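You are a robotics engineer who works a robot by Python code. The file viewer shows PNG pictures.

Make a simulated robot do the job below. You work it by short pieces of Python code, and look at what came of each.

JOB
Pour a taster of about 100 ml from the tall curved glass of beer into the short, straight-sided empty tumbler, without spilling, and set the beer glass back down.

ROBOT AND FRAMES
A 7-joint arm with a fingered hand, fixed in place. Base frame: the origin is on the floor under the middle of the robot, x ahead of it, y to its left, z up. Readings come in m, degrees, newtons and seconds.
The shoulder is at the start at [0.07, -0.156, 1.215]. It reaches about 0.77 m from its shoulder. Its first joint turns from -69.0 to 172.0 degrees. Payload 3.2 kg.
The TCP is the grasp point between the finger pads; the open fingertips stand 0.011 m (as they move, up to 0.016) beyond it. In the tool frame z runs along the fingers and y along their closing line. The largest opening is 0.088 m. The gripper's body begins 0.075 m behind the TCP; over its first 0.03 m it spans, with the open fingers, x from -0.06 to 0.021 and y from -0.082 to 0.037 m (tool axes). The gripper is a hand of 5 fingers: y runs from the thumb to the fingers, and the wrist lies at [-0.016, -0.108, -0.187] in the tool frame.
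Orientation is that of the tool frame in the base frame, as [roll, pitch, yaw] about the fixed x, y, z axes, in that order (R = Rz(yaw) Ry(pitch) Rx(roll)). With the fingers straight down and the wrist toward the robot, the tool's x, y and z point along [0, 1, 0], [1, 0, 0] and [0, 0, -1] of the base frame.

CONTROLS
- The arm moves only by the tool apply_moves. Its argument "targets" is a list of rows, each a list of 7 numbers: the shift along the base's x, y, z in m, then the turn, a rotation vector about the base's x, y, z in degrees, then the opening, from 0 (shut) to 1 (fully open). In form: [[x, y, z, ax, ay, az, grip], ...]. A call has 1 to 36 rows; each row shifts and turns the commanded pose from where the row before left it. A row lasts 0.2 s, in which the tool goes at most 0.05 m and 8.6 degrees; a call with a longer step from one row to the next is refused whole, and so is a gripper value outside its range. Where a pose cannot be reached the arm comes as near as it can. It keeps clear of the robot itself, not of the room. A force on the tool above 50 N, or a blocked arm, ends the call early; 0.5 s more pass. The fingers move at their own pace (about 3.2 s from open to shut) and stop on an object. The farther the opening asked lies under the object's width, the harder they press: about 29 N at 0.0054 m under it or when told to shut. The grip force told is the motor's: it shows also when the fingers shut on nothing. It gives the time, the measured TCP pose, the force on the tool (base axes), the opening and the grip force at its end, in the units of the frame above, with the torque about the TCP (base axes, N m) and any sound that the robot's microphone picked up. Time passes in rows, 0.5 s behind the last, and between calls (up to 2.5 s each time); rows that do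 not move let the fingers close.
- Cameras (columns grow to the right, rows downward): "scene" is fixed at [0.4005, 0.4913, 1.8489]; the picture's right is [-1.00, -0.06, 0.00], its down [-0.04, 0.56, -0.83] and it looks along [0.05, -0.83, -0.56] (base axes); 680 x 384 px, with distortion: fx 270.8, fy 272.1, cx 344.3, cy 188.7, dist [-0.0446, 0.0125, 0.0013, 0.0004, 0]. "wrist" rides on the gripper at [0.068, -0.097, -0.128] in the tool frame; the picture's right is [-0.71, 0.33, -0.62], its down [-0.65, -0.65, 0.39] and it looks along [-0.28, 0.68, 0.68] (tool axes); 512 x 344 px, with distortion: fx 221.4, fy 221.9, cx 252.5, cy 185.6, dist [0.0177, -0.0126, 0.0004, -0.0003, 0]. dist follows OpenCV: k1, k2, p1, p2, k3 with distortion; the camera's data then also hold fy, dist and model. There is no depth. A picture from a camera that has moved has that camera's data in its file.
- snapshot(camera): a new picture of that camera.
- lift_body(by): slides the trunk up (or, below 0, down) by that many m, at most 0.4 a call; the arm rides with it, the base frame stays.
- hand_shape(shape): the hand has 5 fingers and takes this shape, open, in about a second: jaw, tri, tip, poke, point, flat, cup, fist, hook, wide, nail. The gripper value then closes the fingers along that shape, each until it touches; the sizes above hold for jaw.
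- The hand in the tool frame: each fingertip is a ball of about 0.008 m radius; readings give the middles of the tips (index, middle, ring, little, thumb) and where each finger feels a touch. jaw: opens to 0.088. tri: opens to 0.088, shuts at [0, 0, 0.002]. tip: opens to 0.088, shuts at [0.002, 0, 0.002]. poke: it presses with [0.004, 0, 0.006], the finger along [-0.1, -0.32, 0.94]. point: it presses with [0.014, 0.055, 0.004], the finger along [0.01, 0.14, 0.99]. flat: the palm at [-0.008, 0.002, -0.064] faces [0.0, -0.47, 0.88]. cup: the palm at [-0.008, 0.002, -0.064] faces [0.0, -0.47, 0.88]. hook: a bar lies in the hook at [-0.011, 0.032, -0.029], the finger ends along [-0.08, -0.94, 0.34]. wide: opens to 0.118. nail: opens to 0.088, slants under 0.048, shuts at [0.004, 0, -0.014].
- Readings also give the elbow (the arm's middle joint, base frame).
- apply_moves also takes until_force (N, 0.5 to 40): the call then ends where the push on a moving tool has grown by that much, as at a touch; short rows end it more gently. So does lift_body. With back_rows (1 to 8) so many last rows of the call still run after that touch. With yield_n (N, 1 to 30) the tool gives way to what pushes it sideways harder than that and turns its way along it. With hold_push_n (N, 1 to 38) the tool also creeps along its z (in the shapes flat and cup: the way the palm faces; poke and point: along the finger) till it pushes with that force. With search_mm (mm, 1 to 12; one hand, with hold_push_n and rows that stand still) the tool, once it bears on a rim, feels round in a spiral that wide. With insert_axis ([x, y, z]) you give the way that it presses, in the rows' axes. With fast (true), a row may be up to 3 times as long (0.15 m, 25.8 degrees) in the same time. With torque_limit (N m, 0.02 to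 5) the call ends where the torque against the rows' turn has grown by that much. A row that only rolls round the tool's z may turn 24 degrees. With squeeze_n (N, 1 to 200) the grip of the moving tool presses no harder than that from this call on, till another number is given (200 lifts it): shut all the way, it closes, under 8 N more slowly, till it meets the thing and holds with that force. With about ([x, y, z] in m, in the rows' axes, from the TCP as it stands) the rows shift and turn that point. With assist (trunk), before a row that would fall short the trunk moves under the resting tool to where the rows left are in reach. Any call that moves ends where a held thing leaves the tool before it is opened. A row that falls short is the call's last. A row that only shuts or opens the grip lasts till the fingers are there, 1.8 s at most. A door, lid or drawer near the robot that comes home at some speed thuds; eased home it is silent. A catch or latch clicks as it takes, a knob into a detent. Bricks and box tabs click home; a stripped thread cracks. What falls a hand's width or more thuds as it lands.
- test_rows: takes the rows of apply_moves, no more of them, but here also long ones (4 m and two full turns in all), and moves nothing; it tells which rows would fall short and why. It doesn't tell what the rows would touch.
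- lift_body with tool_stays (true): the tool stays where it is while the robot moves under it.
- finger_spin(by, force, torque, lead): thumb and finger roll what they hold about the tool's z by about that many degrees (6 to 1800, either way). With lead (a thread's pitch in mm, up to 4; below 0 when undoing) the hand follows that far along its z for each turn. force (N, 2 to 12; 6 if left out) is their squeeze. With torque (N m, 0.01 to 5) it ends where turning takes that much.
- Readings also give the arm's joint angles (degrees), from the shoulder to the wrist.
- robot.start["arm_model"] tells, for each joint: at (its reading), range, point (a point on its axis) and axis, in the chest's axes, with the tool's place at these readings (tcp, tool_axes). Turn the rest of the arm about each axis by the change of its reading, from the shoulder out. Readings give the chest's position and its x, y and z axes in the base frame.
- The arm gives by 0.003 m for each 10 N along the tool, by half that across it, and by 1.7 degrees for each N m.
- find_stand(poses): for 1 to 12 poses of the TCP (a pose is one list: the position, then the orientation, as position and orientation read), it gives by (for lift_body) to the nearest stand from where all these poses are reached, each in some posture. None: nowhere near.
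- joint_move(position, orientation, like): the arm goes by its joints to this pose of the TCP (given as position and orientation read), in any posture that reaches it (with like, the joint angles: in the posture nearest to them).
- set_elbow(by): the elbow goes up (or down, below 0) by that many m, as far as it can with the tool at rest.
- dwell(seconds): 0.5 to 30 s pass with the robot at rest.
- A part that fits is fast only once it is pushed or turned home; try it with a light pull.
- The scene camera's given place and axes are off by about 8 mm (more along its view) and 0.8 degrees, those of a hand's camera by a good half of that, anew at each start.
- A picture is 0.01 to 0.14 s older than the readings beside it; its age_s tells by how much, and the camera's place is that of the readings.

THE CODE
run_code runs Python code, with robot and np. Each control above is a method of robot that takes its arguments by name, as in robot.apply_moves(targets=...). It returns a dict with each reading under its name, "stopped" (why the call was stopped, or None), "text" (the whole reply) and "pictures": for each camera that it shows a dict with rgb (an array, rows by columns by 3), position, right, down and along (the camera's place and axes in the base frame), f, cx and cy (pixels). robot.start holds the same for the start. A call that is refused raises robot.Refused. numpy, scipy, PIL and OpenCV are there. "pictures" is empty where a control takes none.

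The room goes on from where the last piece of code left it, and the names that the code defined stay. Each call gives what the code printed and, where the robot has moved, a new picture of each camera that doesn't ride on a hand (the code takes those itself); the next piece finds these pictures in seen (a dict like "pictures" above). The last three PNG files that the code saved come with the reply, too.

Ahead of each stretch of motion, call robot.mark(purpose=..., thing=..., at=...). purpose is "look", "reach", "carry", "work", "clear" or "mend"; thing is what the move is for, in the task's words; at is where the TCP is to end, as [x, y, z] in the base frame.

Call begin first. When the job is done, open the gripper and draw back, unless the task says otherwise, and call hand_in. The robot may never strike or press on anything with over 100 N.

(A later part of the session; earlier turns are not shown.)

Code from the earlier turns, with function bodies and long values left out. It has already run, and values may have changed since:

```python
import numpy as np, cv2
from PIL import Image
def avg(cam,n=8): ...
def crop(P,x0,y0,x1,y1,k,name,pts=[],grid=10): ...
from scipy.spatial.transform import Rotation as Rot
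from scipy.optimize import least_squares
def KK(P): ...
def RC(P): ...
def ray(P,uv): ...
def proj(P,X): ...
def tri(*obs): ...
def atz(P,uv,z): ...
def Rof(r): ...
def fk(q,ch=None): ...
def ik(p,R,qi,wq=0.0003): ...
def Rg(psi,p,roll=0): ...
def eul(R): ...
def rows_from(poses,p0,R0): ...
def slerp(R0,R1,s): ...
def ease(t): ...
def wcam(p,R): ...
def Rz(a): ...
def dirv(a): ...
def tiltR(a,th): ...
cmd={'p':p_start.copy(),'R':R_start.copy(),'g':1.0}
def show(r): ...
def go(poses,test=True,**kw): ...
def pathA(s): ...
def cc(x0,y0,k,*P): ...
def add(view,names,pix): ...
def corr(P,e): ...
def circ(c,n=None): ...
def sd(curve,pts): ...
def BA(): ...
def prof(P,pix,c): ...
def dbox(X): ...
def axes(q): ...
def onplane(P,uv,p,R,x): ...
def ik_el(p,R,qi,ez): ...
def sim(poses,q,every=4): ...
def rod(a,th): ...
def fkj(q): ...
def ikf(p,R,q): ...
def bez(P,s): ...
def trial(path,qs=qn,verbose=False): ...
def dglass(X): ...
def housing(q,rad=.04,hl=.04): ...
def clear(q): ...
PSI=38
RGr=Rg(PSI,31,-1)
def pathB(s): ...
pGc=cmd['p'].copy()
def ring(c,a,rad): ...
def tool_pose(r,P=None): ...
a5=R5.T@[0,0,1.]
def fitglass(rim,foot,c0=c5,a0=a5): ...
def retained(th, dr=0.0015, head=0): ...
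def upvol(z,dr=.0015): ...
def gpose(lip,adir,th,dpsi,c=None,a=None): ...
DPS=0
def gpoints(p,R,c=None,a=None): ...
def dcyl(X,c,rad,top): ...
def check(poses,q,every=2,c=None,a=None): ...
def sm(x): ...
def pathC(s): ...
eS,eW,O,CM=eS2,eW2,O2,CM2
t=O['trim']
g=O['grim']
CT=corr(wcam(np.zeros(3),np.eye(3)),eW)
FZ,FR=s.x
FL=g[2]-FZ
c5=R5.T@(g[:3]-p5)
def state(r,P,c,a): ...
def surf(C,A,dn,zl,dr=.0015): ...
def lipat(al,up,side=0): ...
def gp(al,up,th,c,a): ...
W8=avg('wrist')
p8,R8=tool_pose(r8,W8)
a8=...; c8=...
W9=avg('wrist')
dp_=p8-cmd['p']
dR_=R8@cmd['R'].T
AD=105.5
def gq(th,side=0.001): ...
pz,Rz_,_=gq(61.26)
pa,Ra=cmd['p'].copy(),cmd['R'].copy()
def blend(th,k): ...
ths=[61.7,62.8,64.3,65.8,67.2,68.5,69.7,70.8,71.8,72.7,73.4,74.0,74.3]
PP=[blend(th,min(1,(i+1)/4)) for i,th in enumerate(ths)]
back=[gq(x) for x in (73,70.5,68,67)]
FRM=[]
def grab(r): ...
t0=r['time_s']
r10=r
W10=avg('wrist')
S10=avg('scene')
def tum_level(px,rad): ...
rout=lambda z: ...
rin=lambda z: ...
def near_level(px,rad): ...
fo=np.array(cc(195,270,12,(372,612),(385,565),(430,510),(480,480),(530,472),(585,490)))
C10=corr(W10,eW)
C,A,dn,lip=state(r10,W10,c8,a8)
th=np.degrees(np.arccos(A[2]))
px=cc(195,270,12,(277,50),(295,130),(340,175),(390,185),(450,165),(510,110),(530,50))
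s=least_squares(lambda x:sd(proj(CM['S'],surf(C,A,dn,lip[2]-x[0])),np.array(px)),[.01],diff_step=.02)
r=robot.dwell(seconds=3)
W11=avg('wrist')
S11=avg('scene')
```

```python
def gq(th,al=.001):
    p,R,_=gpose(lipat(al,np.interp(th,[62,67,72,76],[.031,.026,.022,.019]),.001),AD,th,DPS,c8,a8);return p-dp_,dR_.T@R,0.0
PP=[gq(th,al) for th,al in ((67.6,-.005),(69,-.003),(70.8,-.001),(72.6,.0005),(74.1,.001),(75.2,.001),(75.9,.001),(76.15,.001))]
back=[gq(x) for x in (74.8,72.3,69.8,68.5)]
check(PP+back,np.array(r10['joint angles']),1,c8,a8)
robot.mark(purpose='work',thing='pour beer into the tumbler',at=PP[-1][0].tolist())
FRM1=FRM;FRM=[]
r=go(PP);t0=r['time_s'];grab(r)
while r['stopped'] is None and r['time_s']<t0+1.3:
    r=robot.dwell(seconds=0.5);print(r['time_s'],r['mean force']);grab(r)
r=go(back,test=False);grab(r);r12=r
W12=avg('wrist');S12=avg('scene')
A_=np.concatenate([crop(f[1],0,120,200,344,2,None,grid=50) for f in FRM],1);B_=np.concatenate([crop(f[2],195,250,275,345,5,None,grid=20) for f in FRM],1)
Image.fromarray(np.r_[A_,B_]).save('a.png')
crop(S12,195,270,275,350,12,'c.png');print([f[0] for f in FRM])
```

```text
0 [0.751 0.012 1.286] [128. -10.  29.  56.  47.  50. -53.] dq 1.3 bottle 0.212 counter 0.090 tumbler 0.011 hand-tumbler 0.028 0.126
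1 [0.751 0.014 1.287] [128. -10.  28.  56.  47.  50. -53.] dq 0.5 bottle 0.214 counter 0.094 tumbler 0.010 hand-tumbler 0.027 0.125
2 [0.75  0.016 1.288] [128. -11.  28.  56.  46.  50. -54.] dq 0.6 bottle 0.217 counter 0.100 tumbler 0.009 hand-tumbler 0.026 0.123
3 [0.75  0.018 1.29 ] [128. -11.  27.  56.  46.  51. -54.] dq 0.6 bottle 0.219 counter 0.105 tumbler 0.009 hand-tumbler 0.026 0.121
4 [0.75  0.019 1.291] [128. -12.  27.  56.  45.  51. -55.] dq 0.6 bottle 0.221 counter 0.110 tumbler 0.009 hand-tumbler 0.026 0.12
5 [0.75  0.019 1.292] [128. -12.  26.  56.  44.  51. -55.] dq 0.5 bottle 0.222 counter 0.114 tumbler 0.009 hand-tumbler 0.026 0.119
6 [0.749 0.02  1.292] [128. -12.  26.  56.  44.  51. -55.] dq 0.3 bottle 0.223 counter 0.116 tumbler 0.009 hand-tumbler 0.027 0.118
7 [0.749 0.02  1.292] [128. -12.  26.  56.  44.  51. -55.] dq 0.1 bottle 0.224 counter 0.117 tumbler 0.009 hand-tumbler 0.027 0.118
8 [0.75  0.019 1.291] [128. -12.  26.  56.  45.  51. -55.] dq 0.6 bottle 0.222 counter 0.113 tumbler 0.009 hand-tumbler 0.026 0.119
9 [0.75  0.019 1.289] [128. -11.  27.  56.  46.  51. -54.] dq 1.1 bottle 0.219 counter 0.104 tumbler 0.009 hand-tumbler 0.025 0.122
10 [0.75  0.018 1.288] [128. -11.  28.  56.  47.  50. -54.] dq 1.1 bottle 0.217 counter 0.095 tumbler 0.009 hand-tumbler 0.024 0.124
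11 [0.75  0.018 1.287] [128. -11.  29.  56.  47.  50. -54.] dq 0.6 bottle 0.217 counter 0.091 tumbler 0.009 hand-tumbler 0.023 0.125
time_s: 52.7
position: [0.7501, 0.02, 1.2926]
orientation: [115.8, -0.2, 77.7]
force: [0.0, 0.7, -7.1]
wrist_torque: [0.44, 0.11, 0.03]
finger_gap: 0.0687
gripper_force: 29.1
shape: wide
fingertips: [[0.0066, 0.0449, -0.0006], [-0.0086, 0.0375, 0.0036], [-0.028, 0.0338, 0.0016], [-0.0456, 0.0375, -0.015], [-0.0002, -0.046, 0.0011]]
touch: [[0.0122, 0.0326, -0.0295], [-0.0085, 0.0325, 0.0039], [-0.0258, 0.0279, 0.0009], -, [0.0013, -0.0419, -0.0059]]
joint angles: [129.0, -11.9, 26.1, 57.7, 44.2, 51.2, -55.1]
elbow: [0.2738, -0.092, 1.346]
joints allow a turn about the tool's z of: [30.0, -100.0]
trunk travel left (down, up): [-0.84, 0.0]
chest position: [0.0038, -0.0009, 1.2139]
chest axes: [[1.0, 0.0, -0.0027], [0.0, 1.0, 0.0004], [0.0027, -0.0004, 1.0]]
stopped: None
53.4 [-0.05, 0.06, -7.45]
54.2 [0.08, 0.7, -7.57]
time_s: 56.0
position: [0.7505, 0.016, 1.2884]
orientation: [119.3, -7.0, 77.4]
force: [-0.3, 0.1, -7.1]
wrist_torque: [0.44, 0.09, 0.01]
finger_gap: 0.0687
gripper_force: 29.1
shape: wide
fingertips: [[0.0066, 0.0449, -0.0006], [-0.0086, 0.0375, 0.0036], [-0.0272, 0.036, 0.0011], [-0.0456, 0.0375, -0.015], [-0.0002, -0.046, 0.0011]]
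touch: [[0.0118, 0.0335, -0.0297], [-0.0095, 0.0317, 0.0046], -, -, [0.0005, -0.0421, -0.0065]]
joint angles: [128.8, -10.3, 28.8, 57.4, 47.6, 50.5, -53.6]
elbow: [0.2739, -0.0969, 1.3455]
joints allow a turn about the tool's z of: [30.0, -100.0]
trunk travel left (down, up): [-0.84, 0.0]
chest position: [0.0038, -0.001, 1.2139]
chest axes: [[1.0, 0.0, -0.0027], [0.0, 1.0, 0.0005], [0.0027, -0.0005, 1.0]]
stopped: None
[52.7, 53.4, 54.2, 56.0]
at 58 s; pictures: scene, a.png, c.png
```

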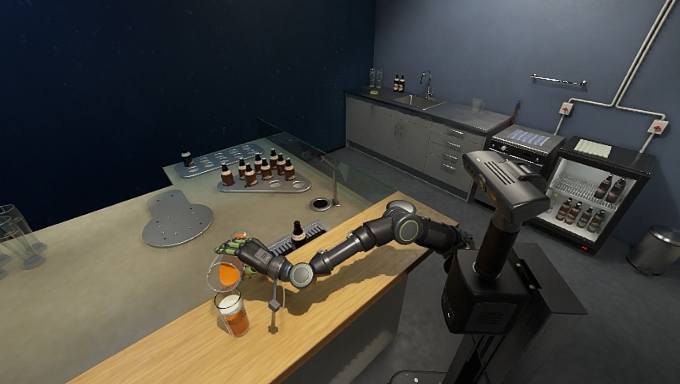

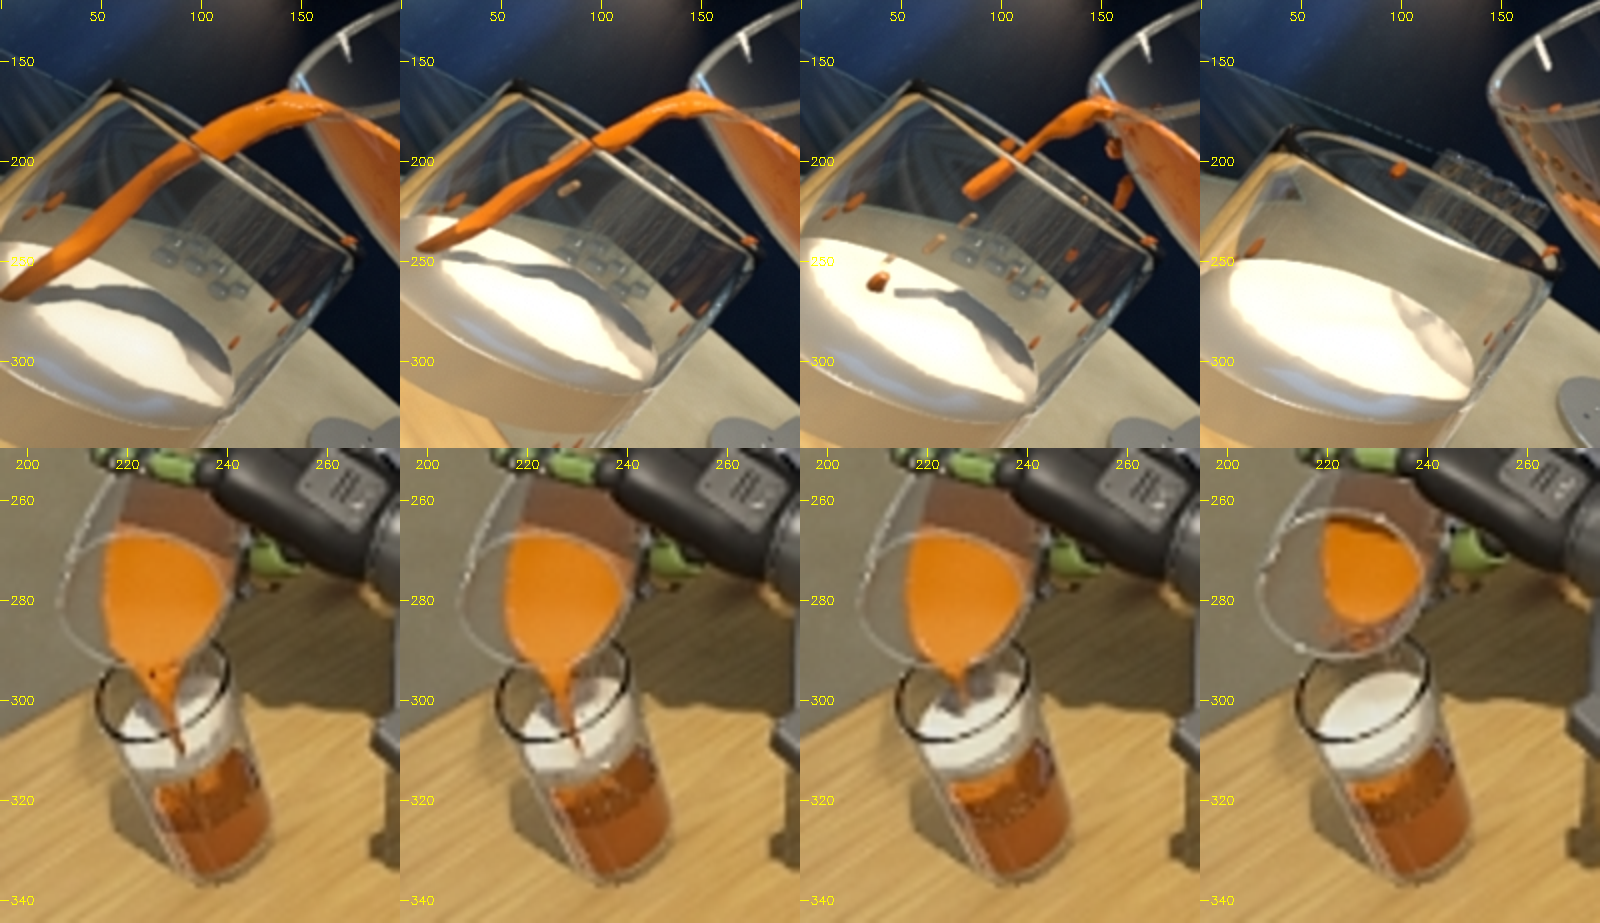

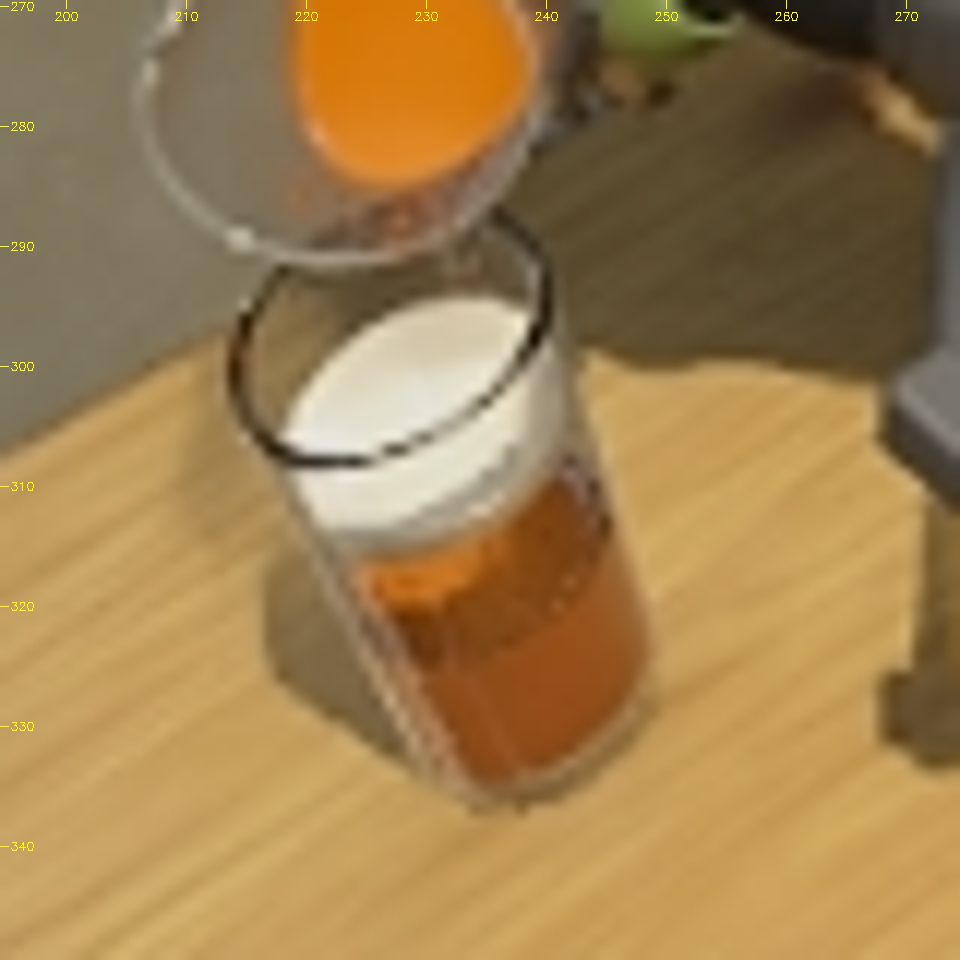

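```python
zt=near_level(cc(195,270,12,(455,668),(520,643),(580,595)),rin);zf=near_level(cc(195,270,12,(510,785),(570,762),(620,720)),rin);print('top',zt,'floor',zf)
def tv(z0,z1): z=np.linspace(z0,z1,100);return (np.pi*rin(z)**2).mean()*(z1-z0)*1e6
print('tumbler ml',tv(zf.mean(),zt.mean()),tv(1.124,zt.mean()))
C12=corr(W12,eW);C,A,dn,lip=state(r12,W12,c8,a8);state(None,FRM[2][1],c8,a8);th=np.degrees(np.arccos(A[2]))
px=cc(195,270,12,(295,50),(308,130),(345,175),(395,186),(450,168),(505,125),(532,60))
s=least_squares(lambda x:sd(proj(CM['S'],surf(C,A,dn,lip[2]-x[0])),np.array(px)),[.01],diff_step=.02)
print('below lip',s.x,s.fun.round(1),'vol',retained(th,head=-s.x[0]))
r=robot.dwell(seconds=3);print(r['mean force'])
W13=avg('wrist');S13=avg('scene')
crop(W13,0,90,360,344,4,'w.png',np.r_[proj(CT,ring(c8,a8,g[3])[::10]),proj(CT,ring(c8-a8*FL,a8,FR)[::10]),proj(C12,surf(C,A,dn,lip[2]-s.x[0])[::20])],grid=20)
crop(S13,215,300,260,345,22,'c.png',np.r_[proj(CM['S'],circ([t[0],t[1],zt.mean(),rin(zt.mean())])[::10]),proj(CM['S'],circ([t[0],t[1],zf.mean(),rin(zf.mean())])[::10])],grid=5);
```

```text
top [1.1716 1.1732 1.1725] floor [1.1206 1.1219 1.1217]
tumbler ml 124.47964589546093 118.41580832495514
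tilt 68.53 dir 105.2 lip along 0.0020 side 0.0011 up 0.0252
tilt 76.02 dir 105.2 lip along 0.0015 side 0.0003 up 0.0182
below lip [0.011] [ 0.3  0.2  0.2 -0.1 -0.4 -0.9 -0. ] vol 241.1743703674013
[0.06, 0.12, -7.07]
at 65 s; pictures: scene, w.png, c.png
```

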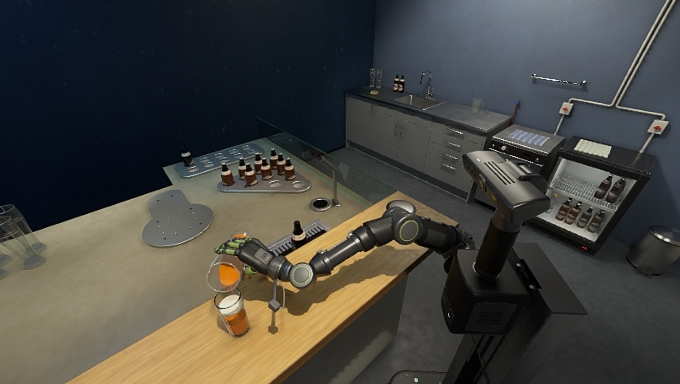

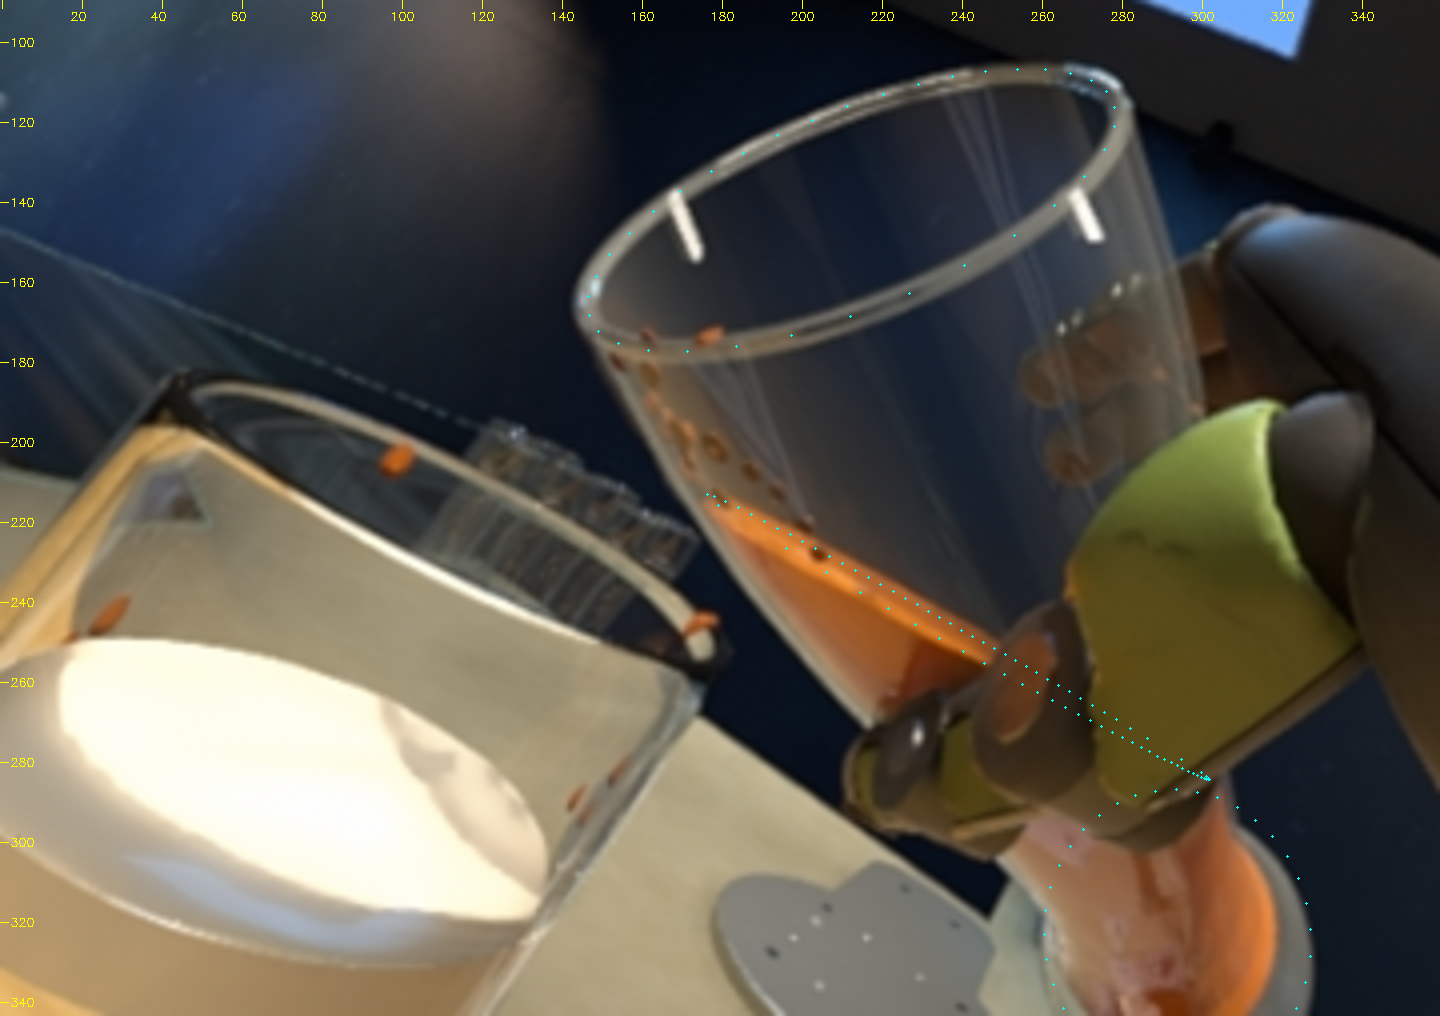

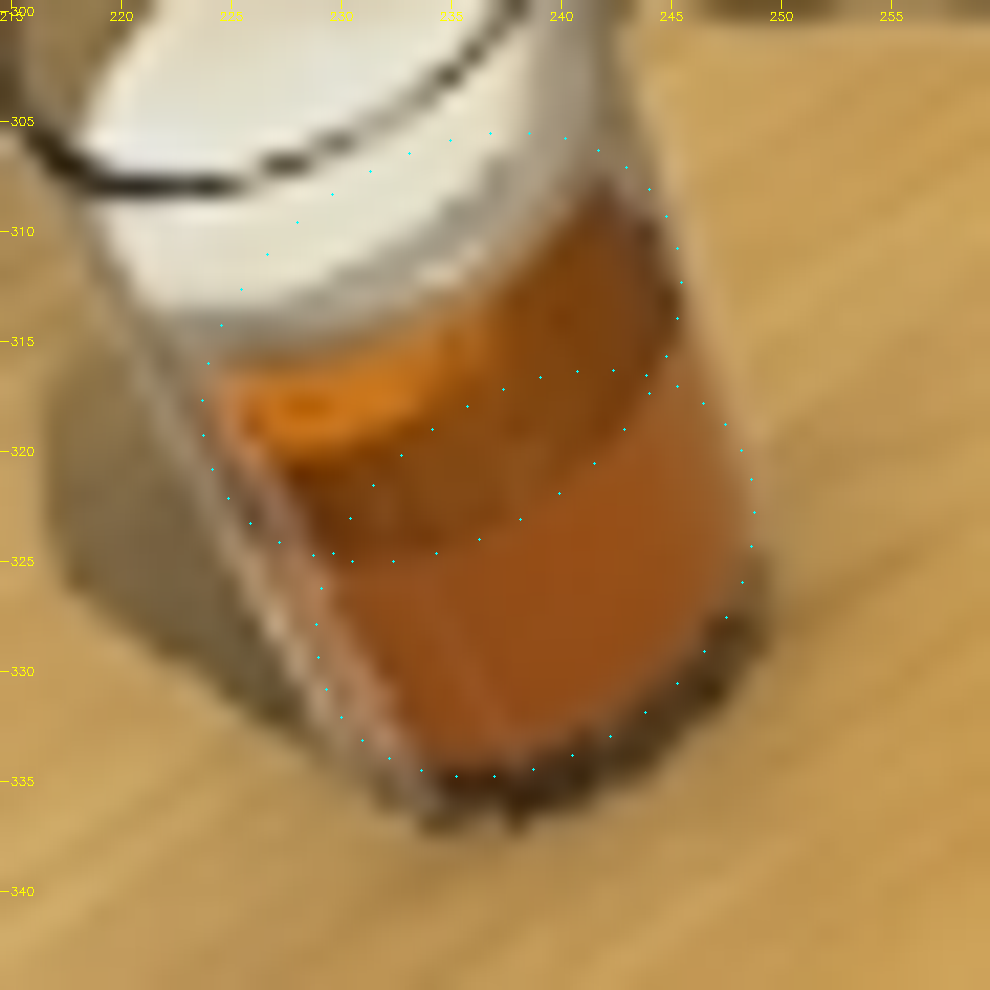

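```python
pa,Ra=cmd['p'].copy(),cmd['R'].copy();pH=pGc+[0,0,.03];zc=1.348
def pathR(s):
    l=sm(s/.75);k=sm(s/.55)
    p=pa+(pH-pa)*l;p[2]=pa[2]+(zc-pa[2])*sm(s/.35)+(pH[2]-zc)*sm((s-.61)/.39)
    return p,slerp(Ra,RGr,k),0.0
PR=[pathR(i/36) for i in range(1,37)]
q=check(PR,np.array(r12['joint angles']),2,c8,a8)
check([(pH-[0,0,.01*i],RGr,0) for i in range(1,4)],q,1,c8,a8);
```

```text
1 [0.748 0.011 1.291] [129.  -9.  29.  58.  48.  50. -53.] dq 1.4 bottle 0.211 counter 0.090 tumbler 0.017 hand-tumbler 0.029 0.133
3 [ 0.742 -0.009  1.301] [133.  -5.  31.  63.  50.  49. -51.] dq 2.6 bottle 0.196 counter 0.089 tumbler 0.038 hand-tumbler 0.048 0.152
5 [ 0.734 -0.039  1.315] [138.   2.  32.  68.  52.  46. -50.] dq 3.6 bottle 0.174 counter 0.087 tumbler 0.073 hand-tumbler 0.075 0.178
7 [ 0.723 -0.078  1.329] [142.  10.  33.  73.  57.  43. -50.] dq 4.3 bottle 0.148 counter 0.085 tumbler 0.118 hand-tumbler 0.114 0.205
9 [ 0.711 -0.123  1.341] [146.  19.  34.  77.  64.  39. -53.] dq 4.7 bottle 0.119 counter 0.083 tumbler 0.168 hand-tumbler 0.159 0.218
11 [ 0.698 -0.171  1.348] [150.  29.  34.  79.  73.  35. -60.] dq 4.8 bottle 0.090 counter 0.080 tumbler 0.220 hand-tumbler 0.208 0.219
13 [ 0.684 -0.221  1.348] [152.  38.  34.  80.  83.  34. -70.] dq 5.5 bottle 0.061 counter 0.078 tumbler 0.270 hand-tumbler 0.258 0.218
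15 [ 0.67  -0.271  1.348] [153.  47.  36.  77.  94.  35. -82.] dq 6.2 bottle 0.047 counter 0.082 tumbler 0.321 hand-tumbler 0.309 0.2
17 [ 0.657 -0.318  1.348] [152.  54.  38.  74. 102.  38. -94.] dq 5.6 bottle 0.047 counter 0.090 tumbler 0.358 hand-tumbler 0.357 0.181
19 [ 0.646 -0.36   1.348] [ 152.   58.   41.   69.  107.   40. -104.] dq 4.7 bottle 0.043 counter 0.103 tumbler 0.397 hand-tumbler 0.400 0.168
21 [ 0.636 -0.395  1.348] [ 151.   61.   42.   65.  111.   42. -112.] dq 3.9 bottle 0.044 counter 0.117 tumbler 0.433 hand-tumbler 0.435 0.159
23 [ 0.629 -0.42   1.334] [ 150.   64.   43.   64.  112.   42. -117.] dq 2.0 bottle 0.046 counter 0.121 tumbler 0.459 hand-tumbler 0.458 0.147
25 [ 0.625 -0.434  1.299] [ 149.   69.   42.   67.  111.   39. -118.] dq 2.6 bottle 0.050 counter 0.117 tumbler 0.473 hand-tumbler 0.467 0.13
27 [ 0.625 -0.436  1.252] [ 148.   74.   39.   73.  107.   34. -117.] dq 2.9 bottle 0.032 counter 0.117 tumbler 0.475 hand-tumbler 0.466 0.111
29 [ 0.625 -0.436  1.201] [ 146.   78.   36.   77.  104.   27. -116.] dq 3.3 bottle 0.031 counter 0.117 tumbler 0.473 hand-tumbler 0.466 0.094
31 [ 0.625 -0.436  1.153] [ 141.   79.   34.   78.  104.   20. -116.] dq 3.4 bottle 0.031 counter 0.117 tumbler 0.473 hand-tumbler 0.466 0.083
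33 [ 0.625 -0.436  1.119] [ 136.   79.   33.   79.  107.   15. -118.] dq 2.5 bottle 0.031 counter 0.117 tumbler 0.473 hand-tumbler 0.466 0.058
35 [ 0.625 -0.436  1.106] [ 134.   79.   33.   78.  109.   12. -120.] dq 0.7 bottle 0.031 counter 0.117 tumbler 0.473 hand-tumbler 0.466 0.046
0 [ 0.625 -0.436  1.096] [ 132.   79.   34.   78.  111.   11. -122.] dq 2.3 bottle 0.031 counter 0.117 tumbler 0.473 hand-tumbler 0.466 0.036
1 [ 0.625 -0.436  1.086] [ 129.   79.   35.   78.  114.    9. -124.] dq 2.8 bottle 0.031 counter 0.117 tumbler 0.473 hand-tumbler 0.466 0.027
2 [ 0.625 -0.436  1.076] [ 125.   78.   37.   77.  117.    8. -127.] dq 3.4 bottle 0.031 counter 0.116 tumbler 0.473 hand-tumbler 0.466 0.018
at 65 s; pictures: none, as the robot has not moved
```

```python
robot.mark(purpose='carry',thing='tall curved glass of beer',at=pGc.tolist())
r=go(PR);r14=r
W14=avg('wrist');S14=avg('scene')
crop(W14,0,0,512,344,3,'w.png',np.r_[proj(CT,ring(c8,a8,g[3])[::10]),proj(CT,ring(c8-a8*FL,a8,FR)[::10])],grid=50);crop(S14,190,185,350,355,6,'b.png',grid=20);print(clear(np.array(r['joint angles'])))
```

```text
time_s: 73.1
position: [0.6246, -0.4384, 1.1066]
orientation: [178.1, -58.7, 39.9]
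force: [-0.3, -1.0, -7.0]
wrist_torque: [0.03, -0.05, -0.02]
finger_gap: 0.0674
gripper_force: 28.8
shape: wide
fingertips: [[0.0065, 0.0429, 0.0], [-0.0105, 0.038, 0.0036], [-0.0286, 0.0359, 0.0012], [-0.0456, 0.0375, -0.015], [-0.0011, -0.0461, 0.0014]]
touch: [[0.0099, 0.0342, -0.0278], [-0.0084, 0.0321, 0.0042], [-0.0264, 0.0302, 0.0015], -, [-0.0016, -0.0407, -0.0053]]
joint angles: [133.6, 80.2, 35.5, 79.0, 105.5, 14.0, -118.2]
elbow: [0.1274, -0.3987, 1.2393]
joints allow a turn about the tool's z of: [80.0, 0.0]
trunk travel left (down, up): [-0.84, 0.0]
chest position: [0.0018, -0.003, 1.2132]
chest axes: [[1.0, 0.0, -0.0018], [0.0, 1.0, 0.0029], [0.0018, -0.0029, 1.0]]
stopped: None
(0.051, 0.05, 0.068, 0.073)
at 73 s; pictures: scene, w.png, b.png
```

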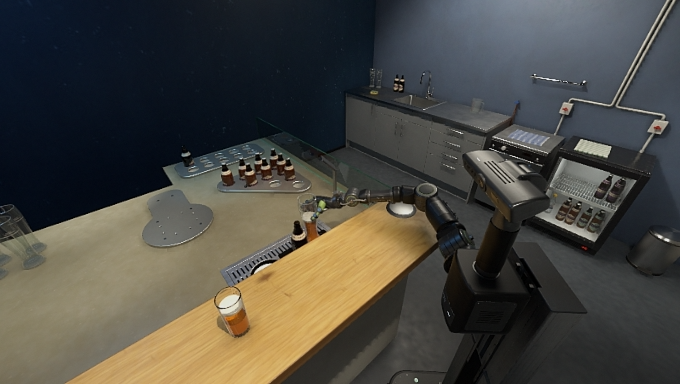

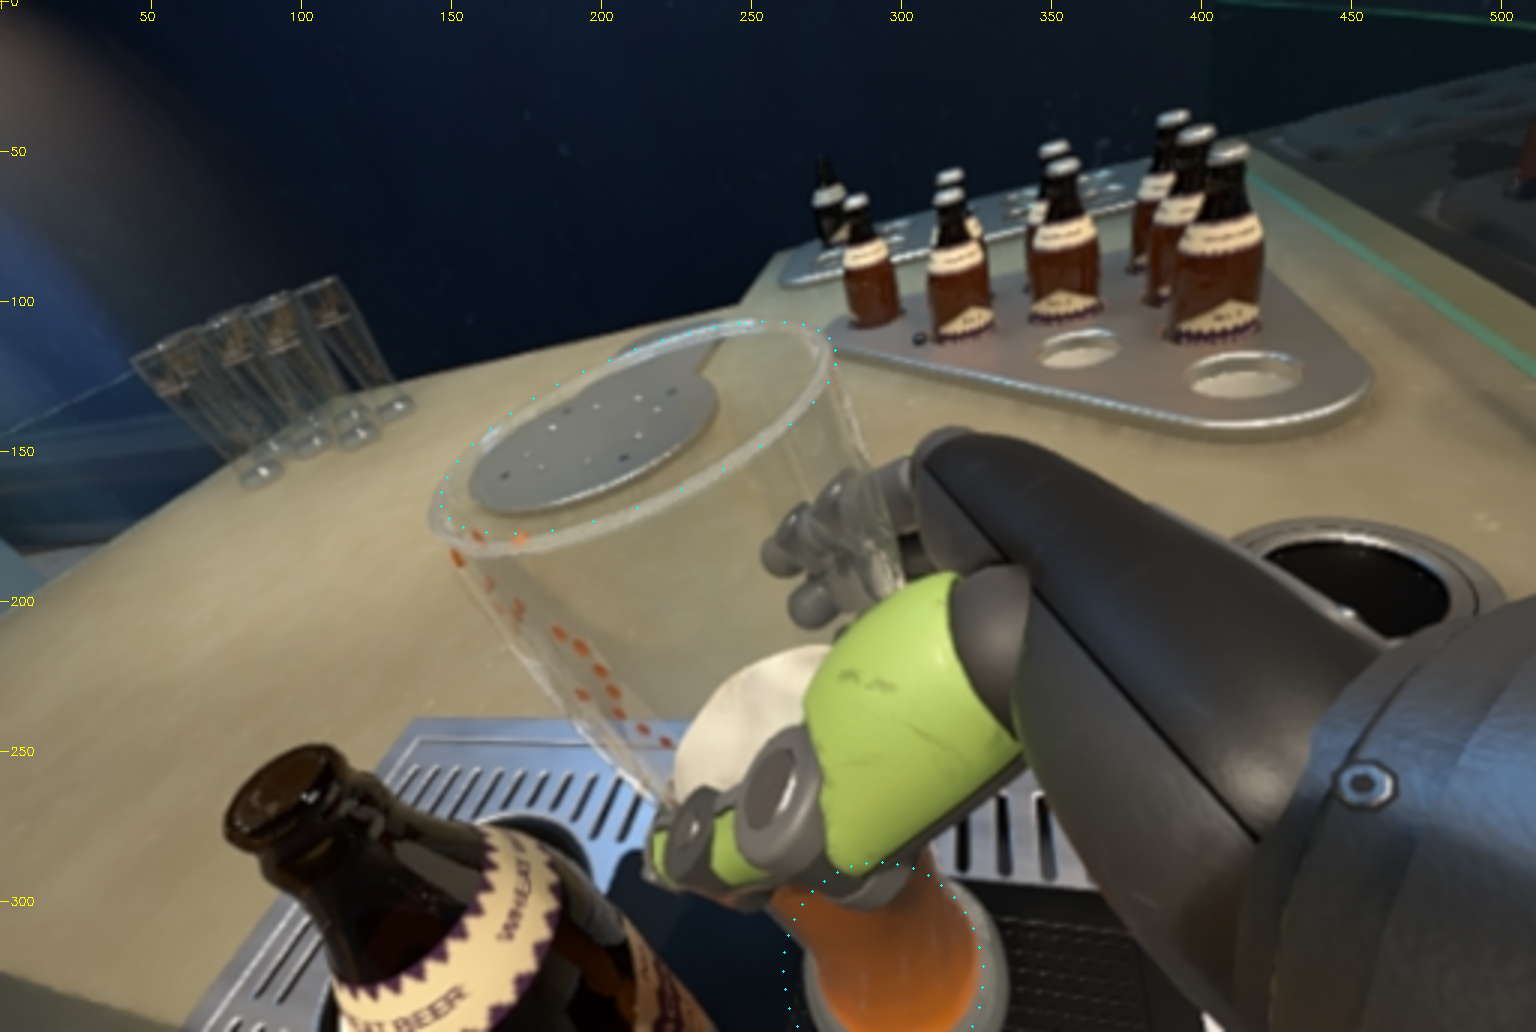

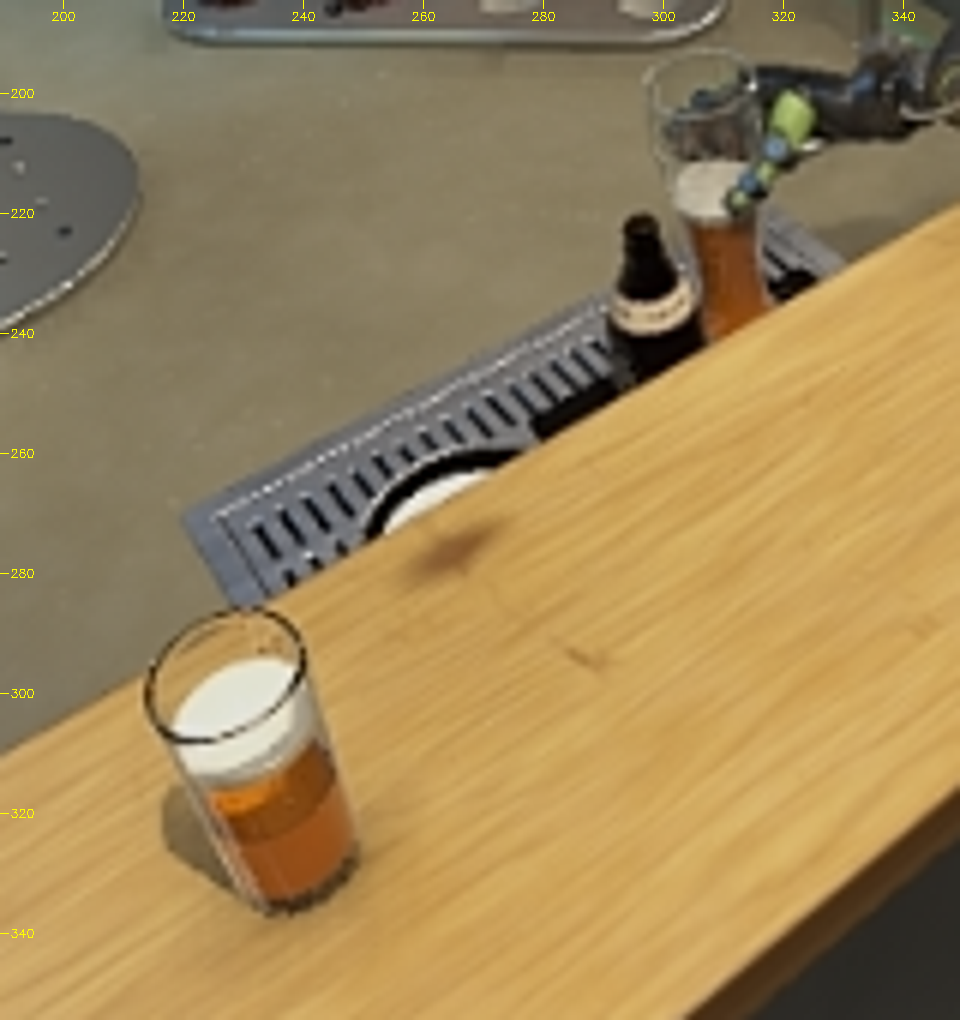

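```python
c14,a14=fitglass(cc(0,0,3,(436,515),(458,467),(530,408),(630,355),(730,326),(790,327),(828,358),(797,412),(710,480),(610,525),(510,550),(455,543)),cc(0,0,3,(802,970),(809,1015),(994,1020),(1008,975),(997,925),(965,887)),c5,a5)
p14,R14=tool_pose(r14,W14);A=R14@a14;print(A,np.degrees(np.arccos(A[2])),'rim',p14+R14@c14,'orig',g)
w_=np.cross(A,[0,0,1.]);Rc=Rot.from_rotvec(w_).as_matrix();RS=Rc@cmd['R']
pS=g[:3]-Rc@R14@c14-(p14-cmd['p']);print(pS,pGc)
pa,Ra=cmd['p'].copy(),cmd['R'].copy()
PS=[(pa+(pS+[0,0,.008]-pa)*i/5,slerp(Ra,RS,i/5),0.0) for i in range(1,6)]+[(pS+[0,0,z],RS,0.0) for z in (.005,.003,.001,-.001,-.003,-.005)]
check(PS,np.array(r14['joint angles']),1,c14,a14);
```

```text
rms 0.55 rim [ 0.0658 -0.0016 -0.0425] axis [ 0.8781 -0.0006 -0.4785] turned 2.36 grip pt [-0.0027 -0.0015 -0.0052]
[0.026  0.0423 0.9988] 2.8440138158365347 rim [ 0.6216 -0.4348  1.1852] orig [ 0.6209 -0.4396  1.1556  0.0386]
[ 0.626  -0.4372  1.0763] [ 0.6246 -0.4358  1.0757]
0 [ 0.625 -0.436  1.101] [ 130.   79.   37.   78.  110.   12. -122.] dq 4.8 bottle 0.037 counter 0.117 tumbler 0.473 hand-tumbler 0.466 0.041
1 [ 0.625 -0.436  1.097] [ 128.   80.   38.   78.  113.   11. -124.] dq 3.0 bottle 0.036 counter 0.117 tumbler 0.474 hand-tumbler 0.467 0.036
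2 [ 0.625 -0.437  1.093] [ 126.   80.   40.   77.  117.   10. -127.] dq 3.3 bottle 0.034 counter 0.117 tumbler 0.474 hand-tumbler 0.467 0.031
3 [ 0.626 -0.437  1.089] [ 123.   80.   42.   77.  120.    9. -131.] dq 3.6 bottle 0.033 counter 0.117 tumbler 0.475 hand-tumbler 0.467 0.025
4 [ 0.626 -0.437  1.084] [ 120.   80.   44.   76.  124.    9. -134.] dq 3.8 bottle 0.031 counter 0.117 tumbler 0.475 hand-tumbler 0.467 0.021
5 [ 0.626 -0.437  1.081] [ 119.   80.   45.   76.  125.    9. -136.] dq 1.3 bottle 0.031 counter 0.117 tumbler 0.475 hand-tumbler 0.467 0.018
6 [ 0.626 -0.437  1.079] [ 118.   80.   46.   76.  126.    8. -136.] dq 0.9 bottle 0.031 counter 0.117 tumbler 0.475 hand-tumbler 0.467 0.016
7 [ 0.626 -0.437  1.077] [ 117.   80.   47.   76.  127.    8. -137.] dq 0.9 bottle 0.031 counter 0.117 tumbler 0.475 hand-tumbler 0.467 0.014
8 [ 0.626 -0.437  1.075] [ 116.   80.   47.   76.  128.    8. -138.] dq 1.0 bottle 0.031 counter 0.117 tumbler 0.475 hand-tumbler 0.467 0.012
9 [ 0.626 -0.437  1.073] [ 115.   80.   48.   76.  129.    8. -139.] dq 1.0 bottle 0.031 counter 0.117 tumbler 0.475 hand-tumbler 0.467 0.01
10 [ 0.626 -0.437  1.071] [ 114.   80.   49.   76.  129.    8. -140.] dq 1.0 bottle 0.031 counter 0.117 tumbler 0.475 hand-tumbler 0.467 0.009
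at 73 s; pictures: none, as the robot has not moved
```

```python
Rc=Rot.from_rotvec(w_*.7).as_matrix();RS=Rc@cmd['R'];pS=g[:3]-Rc@R14@c14-(p14-cmd['p'])
PS=[(pa+(pS+[0,0,.007]-pa)*i/5,slerp(Ra,RS,i/5),0.0) for i in range(1,6)]+[(pS+[0,0,z],RS,0.0) for z in (.0045,.003,.0015,0,-.001,-.002,-.003,-.004)]
r=go(PS,until_force=5);r15=r
r=robot.dwell(seconds=.5);print(r['mean force'],r['wrist_torque'])
W15=avg('wrist');C15=corr(W15,eW)
crop(W15,0,0,512,344,3,'w.png',np.r_[proj(C15,circ(g)[::10]),proj(C15,circ([g[0],g[1],FZ,FR])[::10])],grid=50);print(clear(np.array(r['joint angles'])))
```

```text
time_s: 76.2
position: [0.6234, -0.4428, 1.0784]
orientation: [179.9, -60.8, 38.2]
force: [0.1, 0.0, -4.1]
wrist_torque: [-0.05, -0.13, -0.03]
finger_gap: 0.0674
gripper_force: 29.3
shape: wide
fingertips: [[0.0079, 0.0428, -0.0003], [-0.0105, 0.038, 0.0036], [-0.0275, 0.0355, 0.0003], [-0.0456, 0.0375, -0.015], [-0.0024, -0.0448, 0.0016]]
touch: [[0.0104, 0.0338, -0.0271], [-0.0089, 0.0329, 0.0036], [-0.0269, 0.0308, 0.0009], -, [-0.0013, -0.0409, -0.0061]]
joint angles: [122.3, 80.1, 42.0, 77.0, 120.8, 9.1, -131.9]
elbow: [0.1308, -0.3948, 1.2304]
joints allow a turn about the tool's z of: [0.0, 0.0]
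trunk travel left (down, up): [-0.839, 0.001]
chest position: [0.0015, -0.004, 1.214]
chest axes: [[1.0, 0.0, -0.0012], [0.0, 1.0, 0.0027], [0.0012, -0.0027, 1.0]]
stopped in row 13: the force on the tool changed by as much as was asked; the commanded pose now lies on the row's line, as far along as the tool got
stopped: stopped in row 13: the force on the tool changed by as much as was asked; the commanded pose now lies on the row's line, as far along as the tool got
[0.24, -0.76, -4.04] [-0.04, -0.07, -0.02]
(0.025, 0.02, 0.062, 0.065)
at 77 s; pictures: scene, w.png
```

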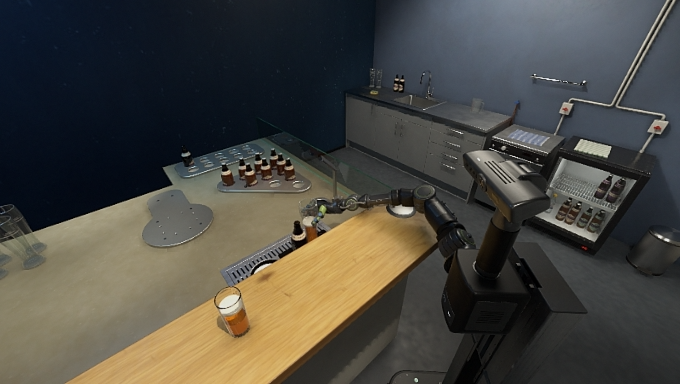

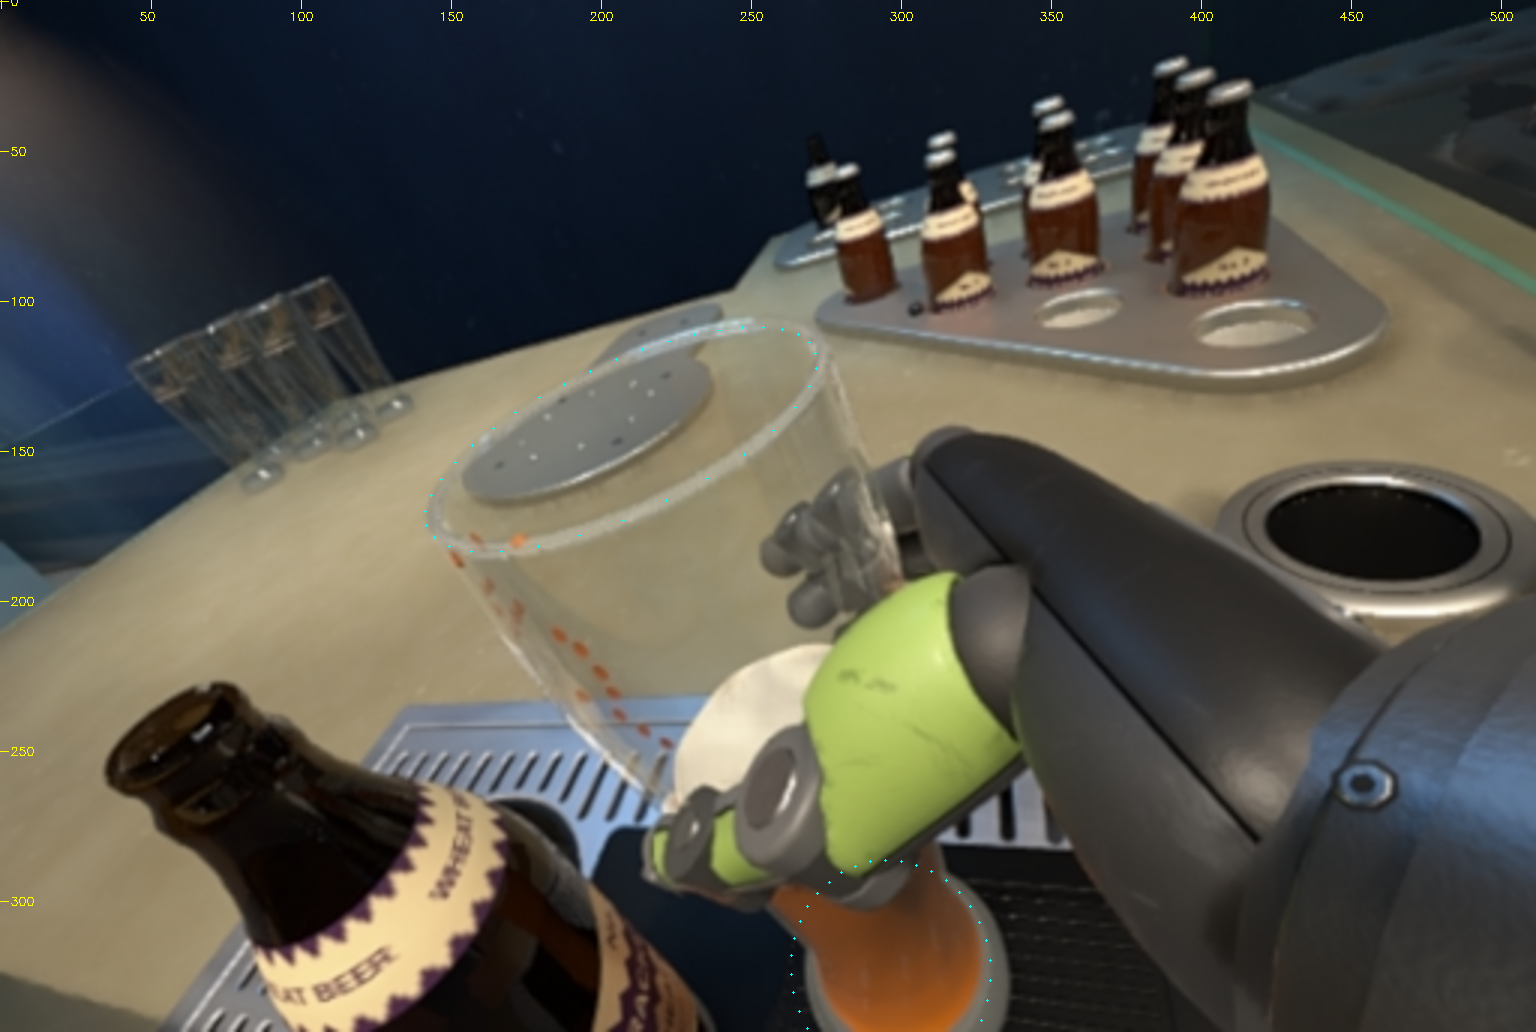

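```python
pa,Ra=cmd['p'].copy(),cmd['R'].copy();pEnd=np.array([.545,-.47,1.24])
robot.mark(purpose='clear',thing='tall curved glass of beer',at=pEnd.tolist())
r=go([(pa-[0,0,.001],Ra,0.0),(pa-[0,0,.001],Ra,1.0)],test=False)
W16=avg('wrist');C16=corr(W16,eW)
crop(W16,0,0,512,344,3,'w.png',np.r_[proj(C16,circ(g)[::10]),proj(C16,circ([g[0],g[1],FZ,FR])[::10])],grid=50)
pa=cmd['p'].copy();d_=-0.078*dirv(PSI)+np.array([0,0,.07])
def pathO(s): return bez([pa,pa+d_*.75,pa+d_*1.0+[0,0,.03],pEnd],s),slerp(Ra,Rg(30,36),s*s),1.0
PO=[pathO(ease(i/13)) for i in range(1,14)];q=np.array(r['joint angles'])
for p,R,_ in PO:
    q,e=ikf(p,R,q);X=np.array(r['fingertips'])@R.T+p;print(p.round(3),q.round(0),clear(q),round(dglass(X)-.008,3))
```

```text
time_s: 79.0
position: [0.626, -0.4392, 1.0781]
orientation: [179.7, -60.7, 38.2]
force: [1.3, 1.0, 0.1]
wrist_torque: [0.0, 0.0, 0.01]
finger_gap: 0.1172
gripper_force: 0.0
shape: wide
fingertips: [[0.0093, 0.0646, -0.0106], [-0.0094, 0.0665, -0.0061], [-0.0282, 0.0662, -0.0109], [-0.0491, 0.0594, -0.0305], [-0.0005, -0.0677, -0.0038]]
joint angles: [120.8, 79.4, 43.0, 76.3, 122.5, 8.9, -133.1]
elbow: [0.1357, -0.3967, 1.2281]
joints allow a turn about the tool's z of: [0.0, 0.0]
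trunk travel left (down, up): [-0.839, 0.001]
chest position: [0.001, -0.0028, 1.2141]
chest axes: [[1.0, 0.0, -0.0007], [0.0, 1.0, 0.002], [0.0007, -0.002, 1.0]]
stopped: None
[ 0.621 -0.445  1.08 ] [ 118.   81.   47.   76.  126.   10. -138.] (0.024, 0.019, 0.066, 0.061) 0.015
[ 0.615 -0.449  1.087] [ 121.   83.   45.   76.  123.   12. -136.] (0.028, 0.025, 0.065, 0.06) 0.016
[ 0.606 -0.456  1.098] [ 126.   85.   44.   78.  117.   15. -133.] (0.036, 0.035, 0.065, 0.057) 0.019
[ 0.597 -0.463  1.112] [ 130.   88.   45.   79.  111.   19. -129.] (0.049, 0.048, 0.068, 0.052) 0.025
[ 0.587 -0.47   1.128] [ 133.   91.   47.   80.  105.   24. -126.] (0.064, 0.063, 0.075, 0.046) 0.032
[ 0.577 -0.476  1.146] [ 135.   94.   49.   82.   99.   29. -123.] (0.082, 0.06, 0.086, 0.04) 0.039
[ 0.569 -0.479  1.164] [ 137.   95.   53.   83.   93.   34. -119.] (0.102, 0.057, 0.098, 0.037) 0.047
[ 0.562 -0.48   1.182] [ 138.   96.   56.   85.   89.   39. -116.] (0.123, 0.056, 0.107, 0.036) 0.058
[ 0.557 -0.479  1.2  ] [ 140.   97.   58.   87.   84.   43. -112.] (0.144, 0.057, 0.119, 0.037) 0.069
[ 0.552 -0.477  1.215] [ 141.   96.   60.   88.   81.   47. -109.] (0.161, 0.058, 0.13, 0.038) 0.079
[ 0.548 -0.474  1.228] [ 142.   96.   62.   89.   79.   51. -107.] (0.175, 0.061, 0.139, 0.041) 0.088
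[ 0.546 -0.471  1.237] [ 142.   95.   63.   90.   77.   53. -105.] (0.184, 0.063, 0.145, 0.043) 0.094
[ 0.545 -0.47   1.24 ] [ 142.   95.   63.   90.   77.   54. -105.] (0.187, 0.064, 0.147, 0.044) 0.096
at 79 s; pictures: scene, w.png
```

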